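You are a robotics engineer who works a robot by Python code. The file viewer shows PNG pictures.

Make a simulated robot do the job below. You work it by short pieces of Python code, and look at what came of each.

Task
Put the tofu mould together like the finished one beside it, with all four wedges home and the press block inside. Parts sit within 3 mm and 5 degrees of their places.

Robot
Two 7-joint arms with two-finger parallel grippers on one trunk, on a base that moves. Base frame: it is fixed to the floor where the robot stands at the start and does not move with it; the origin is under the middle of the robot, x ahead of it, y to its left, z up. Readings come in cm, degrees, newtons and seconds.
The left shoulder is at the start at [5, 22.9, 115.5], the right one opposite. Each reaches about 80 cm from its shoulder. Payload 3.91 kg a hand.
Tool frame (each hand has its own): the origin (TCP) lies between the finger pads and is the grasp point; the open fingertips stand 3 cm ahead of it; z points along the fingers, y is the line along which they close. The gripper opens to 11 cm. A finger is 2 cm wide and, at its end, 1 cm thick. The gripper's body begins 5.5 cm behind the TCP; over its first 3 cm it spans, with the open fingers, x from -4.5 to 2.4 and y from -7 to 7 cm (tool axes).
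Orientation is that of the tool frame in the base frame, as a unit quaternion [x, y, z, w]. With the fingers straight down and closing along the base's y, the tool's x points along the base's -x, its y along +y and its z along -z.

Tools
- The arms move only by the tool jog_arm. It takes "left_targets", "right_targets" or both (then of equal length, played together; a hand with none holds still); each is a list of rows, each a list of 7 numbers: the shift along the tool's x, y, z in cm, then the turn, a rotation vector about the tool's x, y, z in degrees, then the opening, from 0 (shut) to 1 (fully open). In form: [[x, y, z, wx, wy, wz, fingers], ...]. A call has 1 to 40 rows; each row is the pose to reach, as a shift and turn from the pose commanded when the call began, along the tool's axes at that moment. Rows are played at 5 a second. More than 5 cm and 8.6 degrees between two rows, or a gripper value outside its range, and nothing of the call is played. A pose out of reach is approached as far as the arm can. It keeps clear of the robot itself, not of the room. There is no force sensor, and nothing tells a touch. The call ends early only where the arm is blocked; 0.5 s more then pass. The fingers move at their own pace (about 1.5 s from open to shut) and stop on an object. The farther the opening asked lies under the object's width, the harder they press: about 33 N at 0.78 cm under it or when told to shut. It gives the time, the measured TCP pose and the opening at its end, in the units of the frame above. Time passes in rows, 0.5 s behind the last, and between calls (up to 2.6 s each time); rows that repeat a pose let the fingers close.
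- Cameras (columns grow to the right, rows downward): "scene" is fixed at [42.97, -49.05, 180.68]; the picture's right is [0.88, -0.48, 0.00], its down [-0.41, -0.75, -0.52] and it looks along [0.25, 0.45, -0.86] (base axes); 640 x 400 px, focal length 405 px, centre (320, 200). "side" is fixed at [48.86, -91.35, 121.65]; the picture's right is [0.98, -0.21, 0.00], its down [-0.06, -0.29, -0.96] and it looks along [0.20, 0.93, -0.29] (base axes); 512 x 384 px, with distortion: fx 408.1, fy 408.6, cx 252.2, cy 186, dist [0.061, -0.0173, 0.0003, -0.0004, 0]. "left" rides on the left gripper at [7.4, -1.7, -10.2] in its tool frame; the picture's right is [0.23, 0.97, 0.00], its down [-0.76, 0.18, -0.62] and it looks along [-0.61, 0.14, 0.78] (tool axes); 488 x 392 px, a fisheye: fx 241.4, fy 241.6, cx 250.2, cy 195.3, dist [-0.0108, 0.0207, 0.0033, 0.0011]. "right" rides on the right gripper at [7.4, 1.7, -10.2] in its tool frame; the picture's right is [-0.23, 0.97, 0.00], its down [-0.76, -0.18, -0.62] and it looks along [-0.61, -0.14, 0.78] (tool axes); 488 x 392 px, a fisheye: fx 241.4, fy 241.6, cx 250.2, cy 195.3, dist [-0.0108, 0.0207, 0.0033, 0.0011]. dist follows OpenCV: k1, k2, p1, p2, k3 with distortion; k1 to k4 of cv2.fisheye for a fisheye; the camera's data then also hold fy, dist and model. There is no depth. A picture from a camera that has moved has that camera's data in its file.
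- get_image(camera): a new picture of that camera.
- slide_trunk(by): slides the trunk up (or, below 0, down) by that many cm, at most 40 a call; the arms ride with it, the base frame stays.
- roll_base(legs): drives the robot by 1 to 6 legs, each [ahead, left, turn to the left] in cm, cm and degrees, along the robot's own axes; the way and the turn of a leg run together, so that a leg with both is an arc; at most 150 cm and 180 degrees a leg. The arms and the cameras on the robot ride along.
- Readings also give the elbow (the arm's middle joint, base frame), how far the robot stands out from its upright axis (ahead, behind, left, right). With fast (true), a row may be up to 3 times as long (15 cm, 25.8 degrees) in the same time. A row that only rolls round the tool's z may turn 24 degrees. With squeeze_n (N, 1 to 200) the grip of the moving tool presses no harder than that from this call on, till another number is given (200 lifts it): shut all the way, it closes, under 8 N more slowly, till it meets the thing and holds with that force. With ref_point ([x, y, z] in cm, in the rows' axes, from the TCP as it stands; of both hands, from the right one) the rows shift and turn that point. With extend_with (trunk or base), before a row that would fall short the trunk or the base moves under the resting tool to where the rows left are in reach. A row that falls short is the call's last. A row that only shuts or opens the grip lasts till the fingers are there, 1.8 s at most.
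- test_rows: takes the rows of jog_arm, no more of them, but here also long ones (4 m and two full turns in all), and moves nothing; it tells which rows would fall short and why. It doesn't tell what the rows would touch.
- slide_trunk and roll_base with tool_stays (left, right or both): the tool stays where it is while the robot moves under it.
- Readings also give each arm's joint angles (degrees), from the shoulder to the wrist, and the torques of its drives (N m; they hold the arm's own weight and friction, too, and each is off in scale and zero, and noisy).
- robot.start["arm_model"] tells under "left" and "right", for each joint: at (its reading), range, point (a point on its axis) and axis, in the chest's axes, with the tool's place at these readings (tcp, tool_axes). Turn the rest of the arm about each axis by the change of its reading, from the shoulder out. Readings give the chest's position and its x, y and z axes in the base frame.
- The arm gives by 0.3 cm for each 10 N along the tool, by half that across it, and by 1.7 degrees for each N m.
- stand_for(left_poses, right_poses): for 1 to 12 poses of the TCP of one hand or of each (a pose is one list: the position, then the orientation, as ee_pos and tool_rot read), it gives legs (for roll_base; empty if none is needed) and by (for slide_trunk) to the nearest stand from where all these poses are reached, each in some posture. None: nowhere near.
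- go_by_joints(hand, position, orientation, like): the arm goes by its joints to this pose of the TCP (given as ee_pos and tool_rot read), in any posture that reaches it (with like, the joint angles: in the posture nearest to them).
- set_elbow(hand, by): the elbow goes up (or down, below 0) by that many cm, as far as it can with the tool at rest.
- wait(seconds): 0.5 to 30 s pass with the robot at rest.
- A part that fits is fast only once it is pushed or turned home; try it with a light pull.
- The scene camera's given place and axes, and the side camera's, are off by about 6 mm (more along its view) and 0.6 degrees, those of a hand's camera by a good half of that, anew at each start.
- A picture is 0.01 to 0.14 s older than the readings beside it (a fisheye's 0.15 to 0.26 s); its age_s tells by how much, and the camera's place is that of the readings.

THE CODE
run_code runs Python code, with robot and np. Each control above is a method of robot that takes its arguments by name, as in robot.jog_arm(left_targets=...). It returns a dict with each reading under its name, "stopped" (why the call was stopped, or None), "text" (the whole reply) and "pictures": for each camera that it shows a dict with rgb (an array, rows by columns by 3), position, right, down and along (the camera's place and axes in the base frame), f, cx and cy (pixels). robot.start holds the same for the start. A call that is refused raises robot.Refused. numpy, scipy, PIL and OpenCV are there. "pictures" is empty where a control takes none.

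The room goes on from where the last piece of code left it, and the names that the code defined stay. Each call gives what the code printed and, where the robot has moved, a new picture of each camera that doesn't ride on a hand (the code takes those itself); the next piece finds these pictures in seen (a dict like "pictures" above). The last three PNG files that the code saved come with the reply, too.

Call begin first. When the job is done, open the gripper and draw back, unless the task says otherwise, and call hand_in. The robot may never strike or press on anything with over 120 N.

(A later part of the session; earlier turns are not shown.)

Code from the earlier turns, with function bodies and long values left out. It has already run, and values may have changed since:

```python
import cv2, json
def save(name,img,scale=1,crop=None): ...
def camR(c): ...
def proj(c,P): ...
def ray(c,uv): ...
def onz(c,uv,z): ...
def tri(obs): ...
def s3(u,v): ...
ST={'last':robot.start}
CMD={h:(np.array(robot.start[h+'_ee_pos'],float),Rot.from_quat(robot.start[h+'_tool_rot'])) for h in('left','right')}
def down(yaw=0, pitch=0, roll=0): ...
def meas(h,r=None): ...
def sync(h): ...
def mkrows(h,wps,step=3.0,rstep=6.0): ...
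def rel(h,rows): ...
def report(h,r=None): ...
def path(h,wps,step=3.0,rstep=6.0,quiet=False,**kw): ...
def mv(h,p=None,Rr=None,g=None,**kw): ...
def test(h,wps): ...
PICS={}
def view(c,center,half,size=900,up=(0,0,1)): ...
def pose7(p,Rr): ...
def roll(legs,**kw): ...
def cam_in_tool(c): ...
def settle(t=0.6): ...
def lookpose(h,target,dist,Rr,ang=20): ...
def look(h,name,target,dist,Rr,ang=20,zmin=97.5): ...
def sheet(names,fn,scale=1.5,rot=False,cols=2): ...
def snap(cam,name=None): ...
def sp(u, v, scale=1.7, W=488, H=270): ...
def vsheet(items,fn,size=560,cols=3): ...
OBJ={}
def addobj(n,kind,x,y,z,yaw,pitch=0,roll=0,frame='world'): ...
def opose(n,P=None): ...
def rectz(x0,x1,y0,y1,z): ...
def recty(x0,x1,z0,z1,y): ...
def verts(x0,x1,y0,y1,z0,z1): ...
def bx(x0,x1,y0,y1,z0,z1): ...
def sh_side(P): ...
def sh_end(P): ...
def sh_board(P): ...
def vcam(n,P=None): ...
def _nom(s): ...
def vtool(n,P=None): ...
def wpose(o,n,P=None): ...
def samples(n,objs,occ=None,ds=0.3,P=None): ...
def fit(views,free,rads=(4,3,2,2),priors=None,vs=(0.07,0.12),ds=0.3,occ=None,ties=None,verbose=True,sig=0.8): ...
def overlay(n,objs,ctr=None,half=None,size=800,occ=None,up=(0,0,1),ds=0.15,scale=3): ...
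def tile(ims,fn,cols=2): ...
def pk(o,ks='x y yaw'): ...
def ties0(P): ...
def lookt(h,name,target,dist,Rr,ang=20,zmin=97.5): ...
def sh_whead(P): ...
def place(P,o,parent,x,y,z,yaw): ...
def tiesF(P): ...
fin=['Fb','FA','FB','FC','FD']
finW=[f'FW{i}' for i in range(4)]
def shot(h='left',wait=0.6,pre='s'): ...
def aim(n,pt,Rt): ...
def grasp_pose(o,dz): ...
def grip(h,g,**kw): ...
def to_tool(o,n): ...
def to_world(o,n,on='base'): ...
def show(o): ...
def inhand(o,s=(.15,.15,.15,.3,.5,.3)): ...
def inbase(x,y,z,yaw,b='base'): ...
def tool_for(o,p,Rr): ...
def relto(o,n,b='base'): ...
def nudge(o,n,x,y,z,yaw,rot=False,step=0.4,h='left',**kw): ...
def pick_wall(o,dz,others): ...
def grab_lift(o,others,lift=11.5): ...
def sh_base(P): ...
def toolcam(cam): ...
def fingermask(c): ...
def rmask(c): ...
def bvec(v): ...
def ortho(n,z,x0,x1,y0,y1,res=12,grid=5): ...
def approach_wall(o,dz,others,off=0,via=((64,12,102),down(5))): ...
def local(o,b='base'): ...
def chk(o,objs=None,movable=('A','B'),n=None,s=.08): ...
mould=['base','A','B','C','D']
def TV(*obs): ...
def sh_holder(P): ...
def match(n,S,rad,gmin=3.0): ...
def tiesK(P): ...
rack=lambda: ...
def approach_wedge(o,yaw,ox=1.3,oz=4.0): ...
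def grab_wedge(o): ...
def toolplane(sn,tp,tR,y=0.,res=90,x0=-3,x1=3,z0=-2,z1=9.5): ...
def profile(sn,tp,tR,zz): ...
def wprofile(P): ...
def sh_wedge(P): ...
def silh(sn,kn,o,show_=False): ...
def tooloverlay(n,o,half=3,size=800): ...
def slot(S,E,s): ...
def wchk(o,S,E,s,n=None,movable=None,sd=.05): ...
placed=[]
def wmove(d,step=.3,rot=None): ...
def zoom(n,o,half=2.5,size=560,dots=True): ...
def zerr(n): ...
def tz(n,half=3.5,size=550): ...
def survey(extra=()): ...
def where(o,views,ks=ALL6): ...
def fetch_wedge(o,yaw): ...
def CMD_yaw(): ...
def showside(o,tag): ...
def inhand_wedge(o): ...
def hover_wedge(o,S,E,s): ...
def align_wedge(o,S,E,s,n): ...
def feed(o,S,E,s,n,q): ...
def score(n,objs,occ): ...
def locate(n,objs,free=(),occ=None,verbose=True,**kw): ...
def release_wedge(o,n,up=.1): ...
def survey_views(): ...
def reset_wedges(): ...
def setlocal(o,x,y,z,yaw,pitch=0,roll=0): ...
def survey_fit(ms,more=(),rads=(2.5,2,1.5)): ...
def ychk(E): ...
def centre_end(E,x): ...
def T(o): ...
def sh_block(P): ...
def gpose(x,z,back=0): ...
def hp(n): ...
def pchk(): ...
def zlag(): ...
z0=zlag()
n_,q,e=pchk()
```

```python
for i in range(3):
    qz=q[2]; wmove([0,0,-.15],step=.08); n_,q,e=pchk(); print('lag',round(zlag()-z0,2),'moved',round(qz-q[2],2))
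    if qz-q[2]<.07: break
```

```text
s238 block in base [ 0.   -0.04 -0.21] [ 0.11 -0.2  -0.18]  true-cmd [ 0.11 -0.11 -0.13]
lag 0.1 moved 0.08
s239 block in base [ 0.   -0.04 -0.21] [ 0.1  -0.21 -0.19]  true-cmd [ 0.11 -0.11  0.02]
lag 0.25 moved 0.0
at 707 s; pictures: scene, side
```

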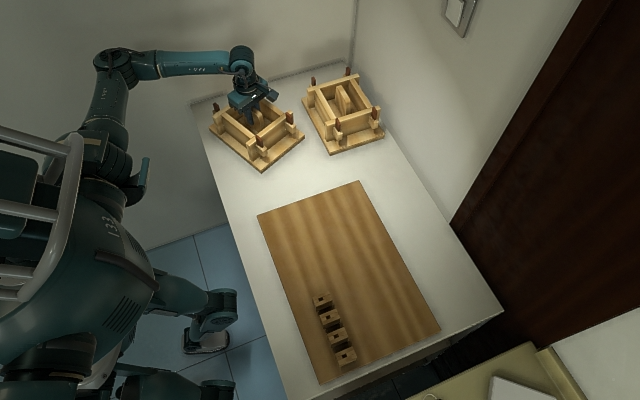

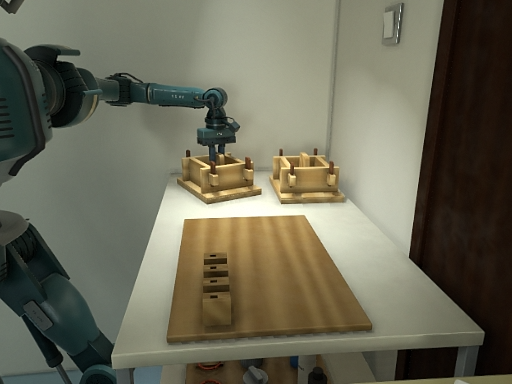

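```python
wmove([0,0,.12],step=.1)
to_world('PB',n_)
grip('left',.18); grip('left',.36); nr=shot()
wmove([0,0,3],step=.6); wmove([0,0,10],step=1.5)
ms=survey_views(); survey_fit(ms,more=['PB'])
cm=opose('base')[0]+[0,0,4]
tile([overlay(m,mould+placed+['PB'],cm,14,520) for m in ms],'t1.png',cols=3)
tile([view(vcam(m),cm,14,520)['rgb'] for m in ms],'t2.png',cols=3)
```

```text
left t 707.7 pos [64.65 32.57 90.98] err [-0.135  0.003 -0.309] roterr [-0.06  0.31  0.01] open 1.97 J [117.3, 102.4, -120.7, 98.6, -95.8, 87.2, -49.0] elb [36.36, 42.34, 111.88] stopped None
left t 708.3 pos [64.64 32.46 91.22] err [-0.145 -0.107 -0.069] roterr [-0.06  0.31  0.01] open 3.97 J [117.4, 102.4, -120.5, 98.7, -95.8, 87.4, -49.0] elb [36.13, 42.39, 111.82] stopped None
base world [ 64.85   32.384  83.823 108.265   0.      0.   ]
A [-0.2   5.87 -0.52  0.    0.03  0.33]
B [-0.04 -5.83 -0.49  0.05  0.1  -0.01]
C [  7.36   0.1    0.01 -89.89   0.07  -0.18]
D [ -7.26   0.03   0.02 -89.91  -0.12   0.95]
K0 [  -8.24   -5.82    5.9  -179.88   -0.06   -0.69]
K1 [ 8.22 -5.81  5.94  0.12 -0.02 -0.53]
K2 [ 8.23  5.9   5.89 -0.04  0.16  0.45]
K3 [ -8.2    5.77   5.94 179.96  -0.12   0.41]
PB [ 0.09  0.   -0.12  0.13  0.1  -0.04]
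at 730 s; pictures: scene, side, t1.png, t2.png
```

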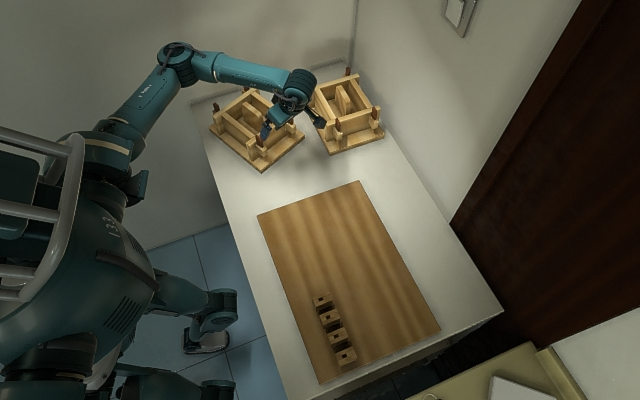

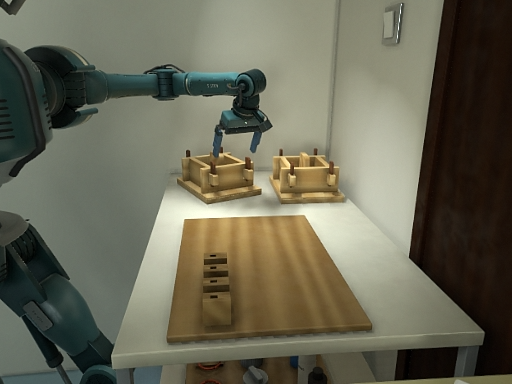

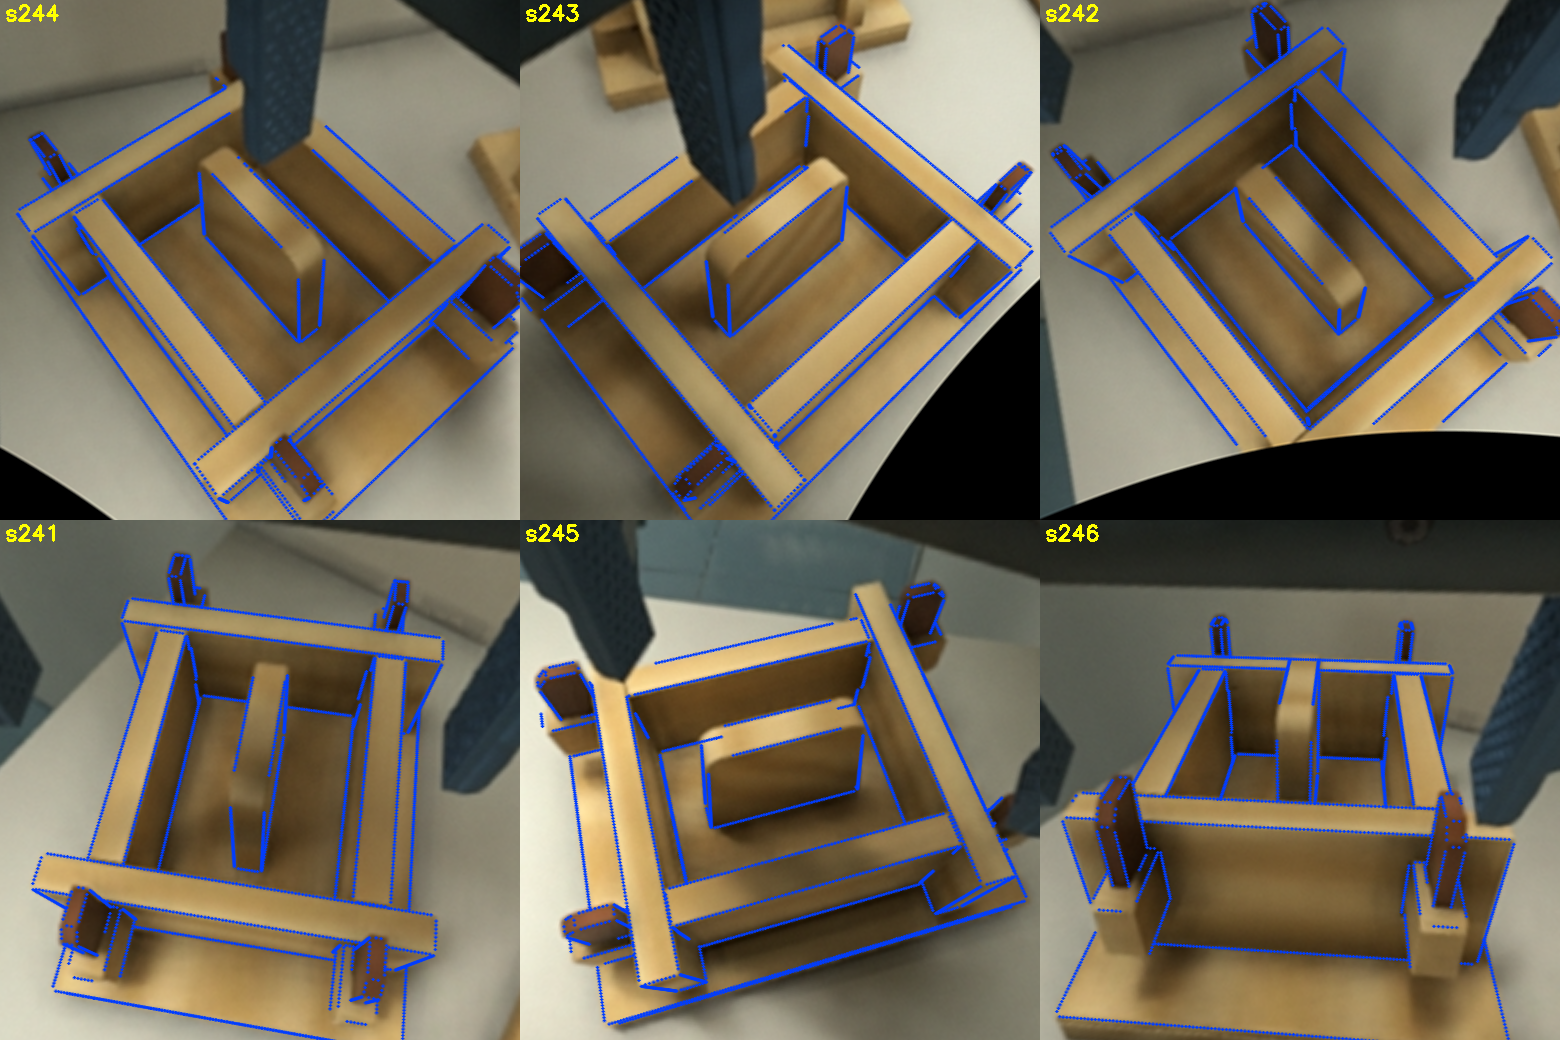

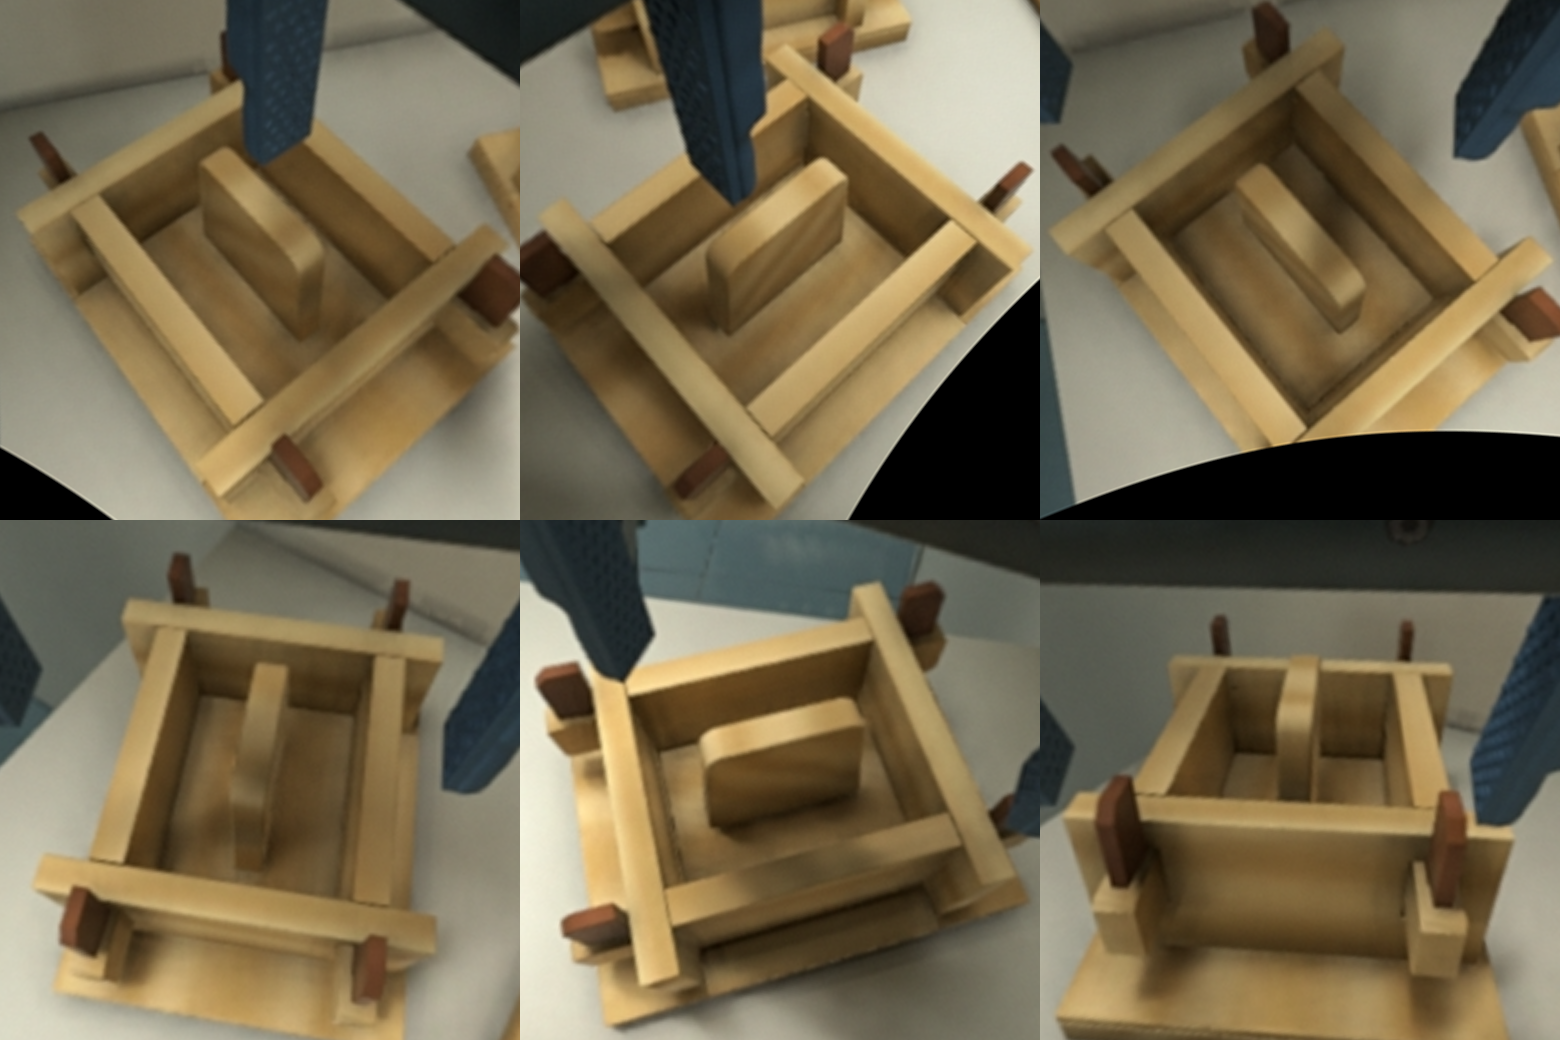

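```python
for o in fin[1:]+finW+['FP']: print(o,OBJ[o]['kind'],local(o,'Fb'))
pc,Rc=CMD['left']
path('left',[(pc+[0,0,8],Rc,1.),(np.array([66,2,106.]),down(40,20),1.),(np.array([62,-2,104.]),down(60,35),1.)],quiet=True)
f1=shot(); snap('side','e0')
robot.wait(seconds=8)
f2=shot()
mv('left',np.array([48,-4,110.]),down(0,10),1.)
snap('side','e1'); snap('scene','e2')
ctr=(opose('base')[0]+opose('Fb')[0])/2+[0,0,4]
print('change over 8 s',np.abs(cv2.GaussianBlur(PICS[f1]['rgb'],(5,5),0).astype(int)-cv2.GaussianBlur(PICS[f2]['rgb'],(5,5),0)).max())
save('t1.png',view(vcam(f2),ctr,26,1200)['rgb'][300:900]); save('t2.png',view(vcam('e1'),ctr,27,1200)['rgb'][380:820]); save('t3.png',view(vcam('e2'),ctr,28,1000)['rgb'][200:800])
print(ST['last']['text'])
```

```text
FA side [-0.   5.8 -0.5  0.   0.   0. ]
FB side [ 0.  -5.8 -0.5  0.   0.   0. ]
FC end [ 7.32 -0.    0.   90.    0.    0.  ]
FD end [-7.32  0.    0.   90.    0.    0.  ]
FW0 whead [8.19 5.8  6.   0.   0.   0.  ]
FW1 whead [ 8.19 -5.8   6.    0.    0.    0.  ]
FW2 whead [ -8.19   5.8    6.   180.     0.     0.  ]
FW3 whead [ -8.19  -5.8    6.   180.     0.     0.  ]
FP block [-0.   -0.    0.    0.39  0.    0.  ]
left t 746.6 pos [ 48.03  -4.08 109.93] err [ 0.03 -0.08 -0.07] roterr [-0.12  0.24  0.1 ] open 10.98 J [127.2, 47.8, -96.8, 133.0, -67.0, 91.7, -72.1] elb [52.57, 24.8, 128.15] stopped None
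change over 8 s 35
time_s: 746.6
left_ee_pos: [48.03, -4.08, 109.93]
left_tool_rot: [-0.001, 0.996, -0.001, 0.085]
left_opening: 10.98
left_joint angles: [127.2, 47.8, -96.8, 133.0, -67.0, 91.7, -72.1]
left_joint torques: [7.81, -1.51, 3.62, -3.3, -0.07, 0.06, 0.08]
left_elbow: [52.57, 24.8, 128.15]
right_ee_pos: [23.2, -45.67, 107.89]
right_tool_rot: [0.214, 0.977, 0.001, -0.002]
right_opening: 10.97
right_joint angles: [81.6, 86.9, -51.1, 137.9, -66.4, 110.3, -124.8]
right_joint torques: [5.03, 1.27, 3.77, -1.8, 0.11, -0.01, -0.09]
right_elbow: [-1.84, -58.49, 115.51]
left joints allow a turn about the tool's z of: [100.0, -260.0]
trunk travel left (down, up): [-36.9, 13.4]
robot x, y, heading: [13.19, -6.09, -25.1]
stands out: [35.0, 29.5, 50.7, 60.1]
chest position: [12.94, -5.95, 114.92]
chest axes: [[0.9088, -0.4172, -0.0001], [0.4172, 0.9088, 0.0], [0.0001, 0.0, 1.0]]
at 747 s; pictures: scene, side, t1.png, t2.png, t3.png
```

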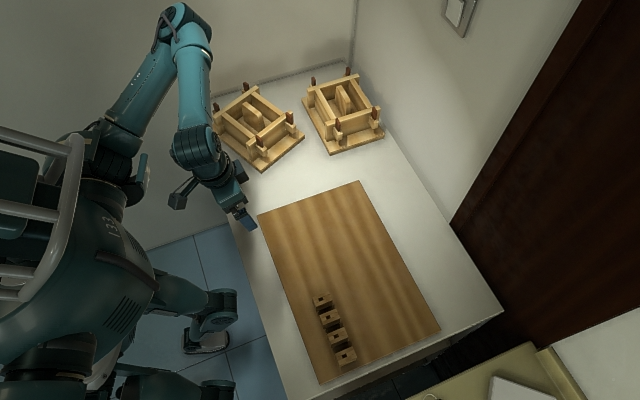

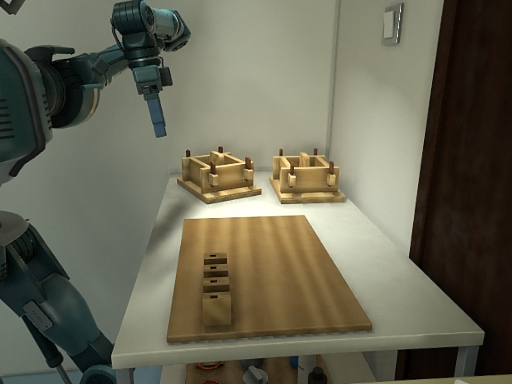

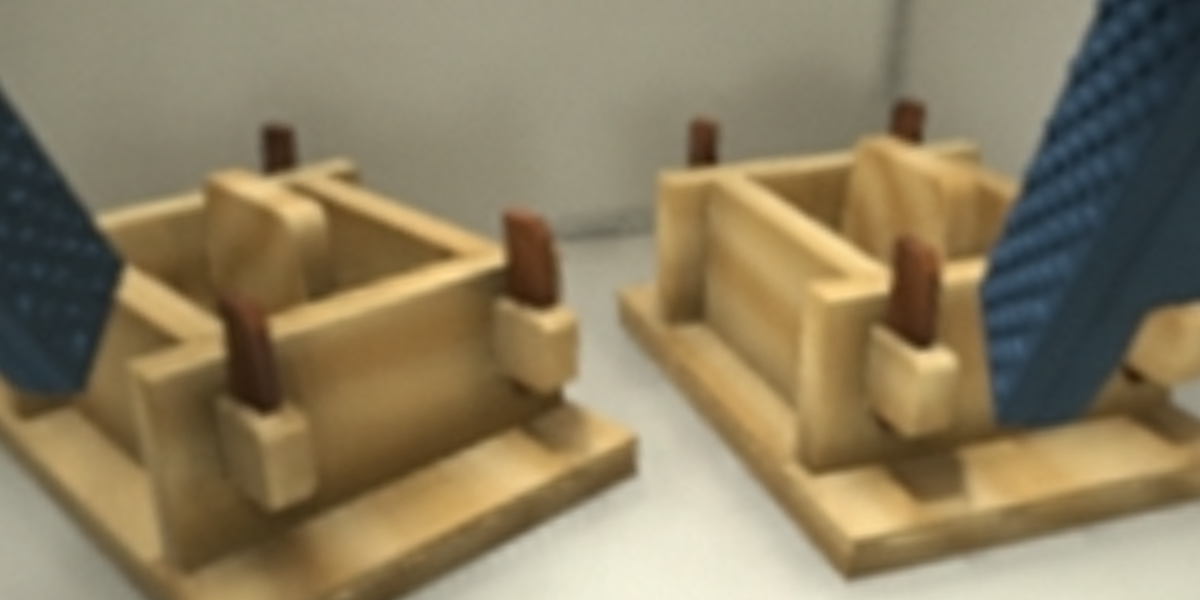

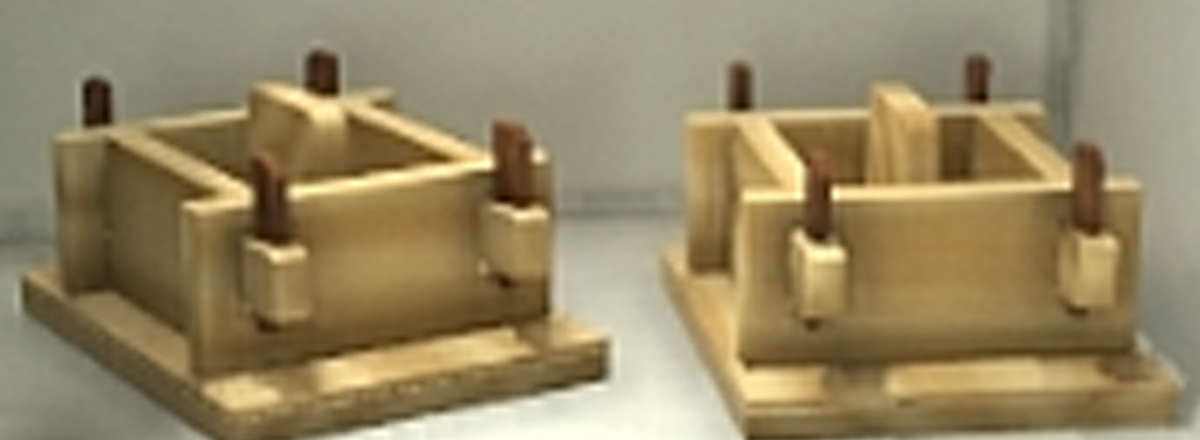

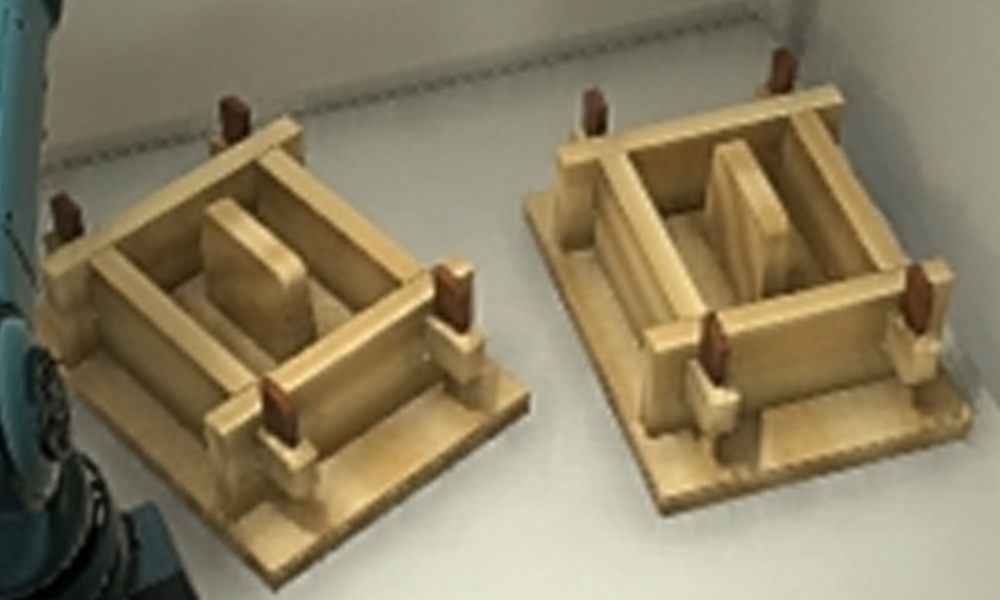

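```python
A_,B_=[cv2.GaussianBlur(PICS[k]['rgb'],(5,5),0).astype(float) for k in (f1,f2)]
print('mean brightness',A_.mean(),B_.mean()); D_=np.abs(A_-B_*A_.mean()/B_.mean()).max(2); print(np.unravel_index(D_.argmax(),D_.shape),D_.max(),np.percentile(D_,99))
print([ (k,PICS[k]['cam']) for k in ('S0','D0')])
tile([cv2.resize(PICS[f2]['rgb'],(732,588)),cv2.resize(np.clip(D_*8,0,255).astype(np.uint8)[...,None].repeat(3,2),(732,588))],'t1.png',cols=2)
s0=[k for k in('S0','D0') if PICS[k]['cam']=='scene'][0]
tile([PICS[s0]['rgb'],PICS['e2']['rgb']],'t2.png',cols=2)
```

```text
mean brightness 95.46363227668117 102.40450401472064
(np.int64(165), np.int64(248)) 23.01980696668616 2.93013941294889
[('S0', 'scene'), ('D0', 'side')]
at 747 s; pictures: t1.png, t2.png
```

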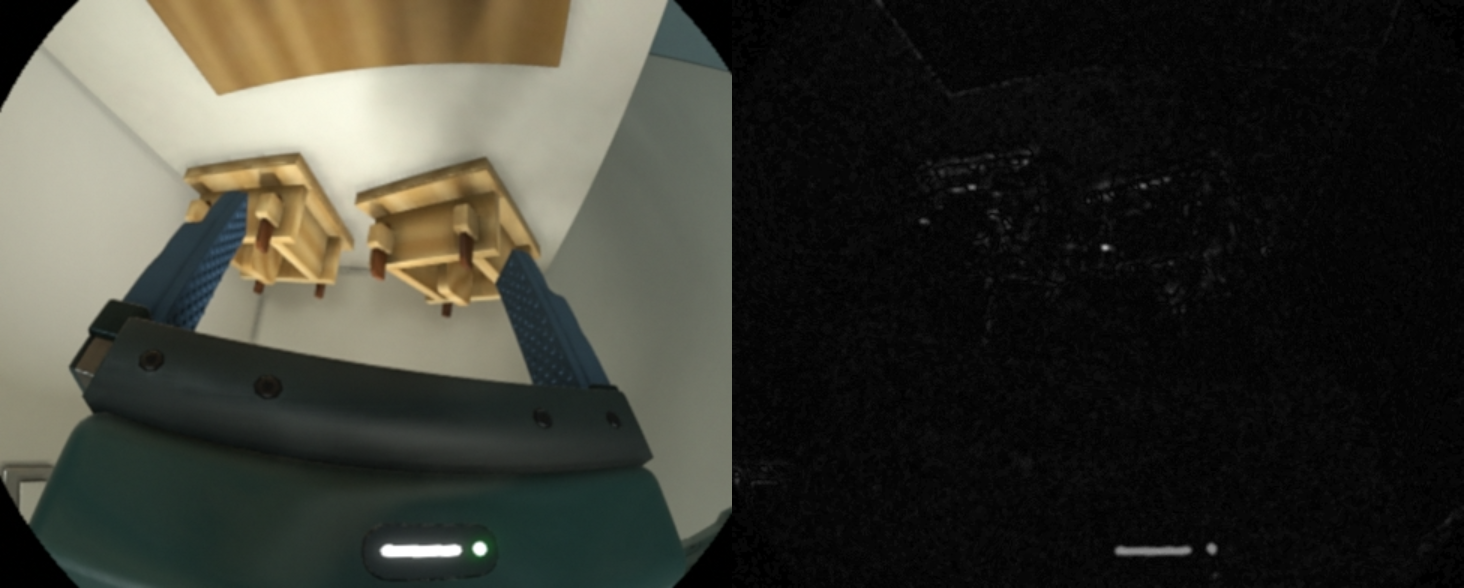

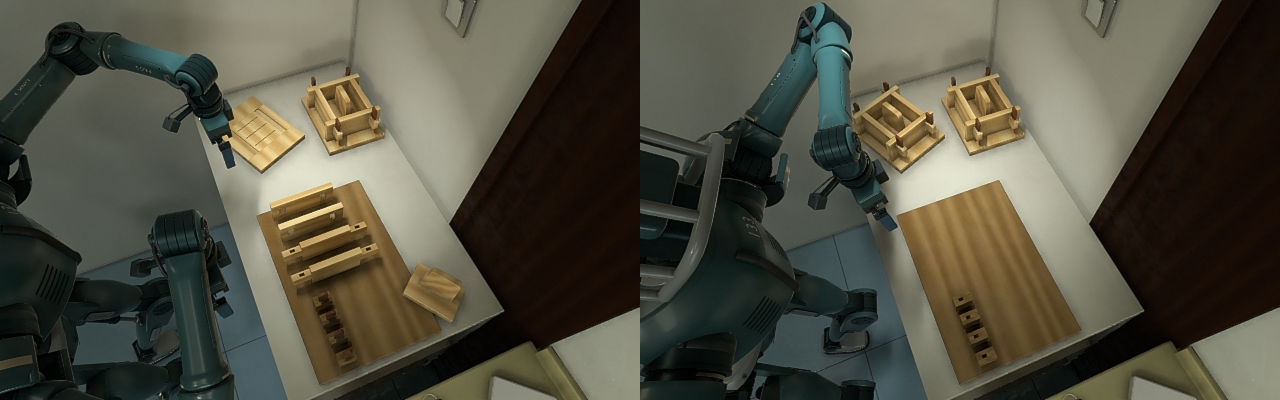

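Request:
hand_in()

```text
Handed in.
```

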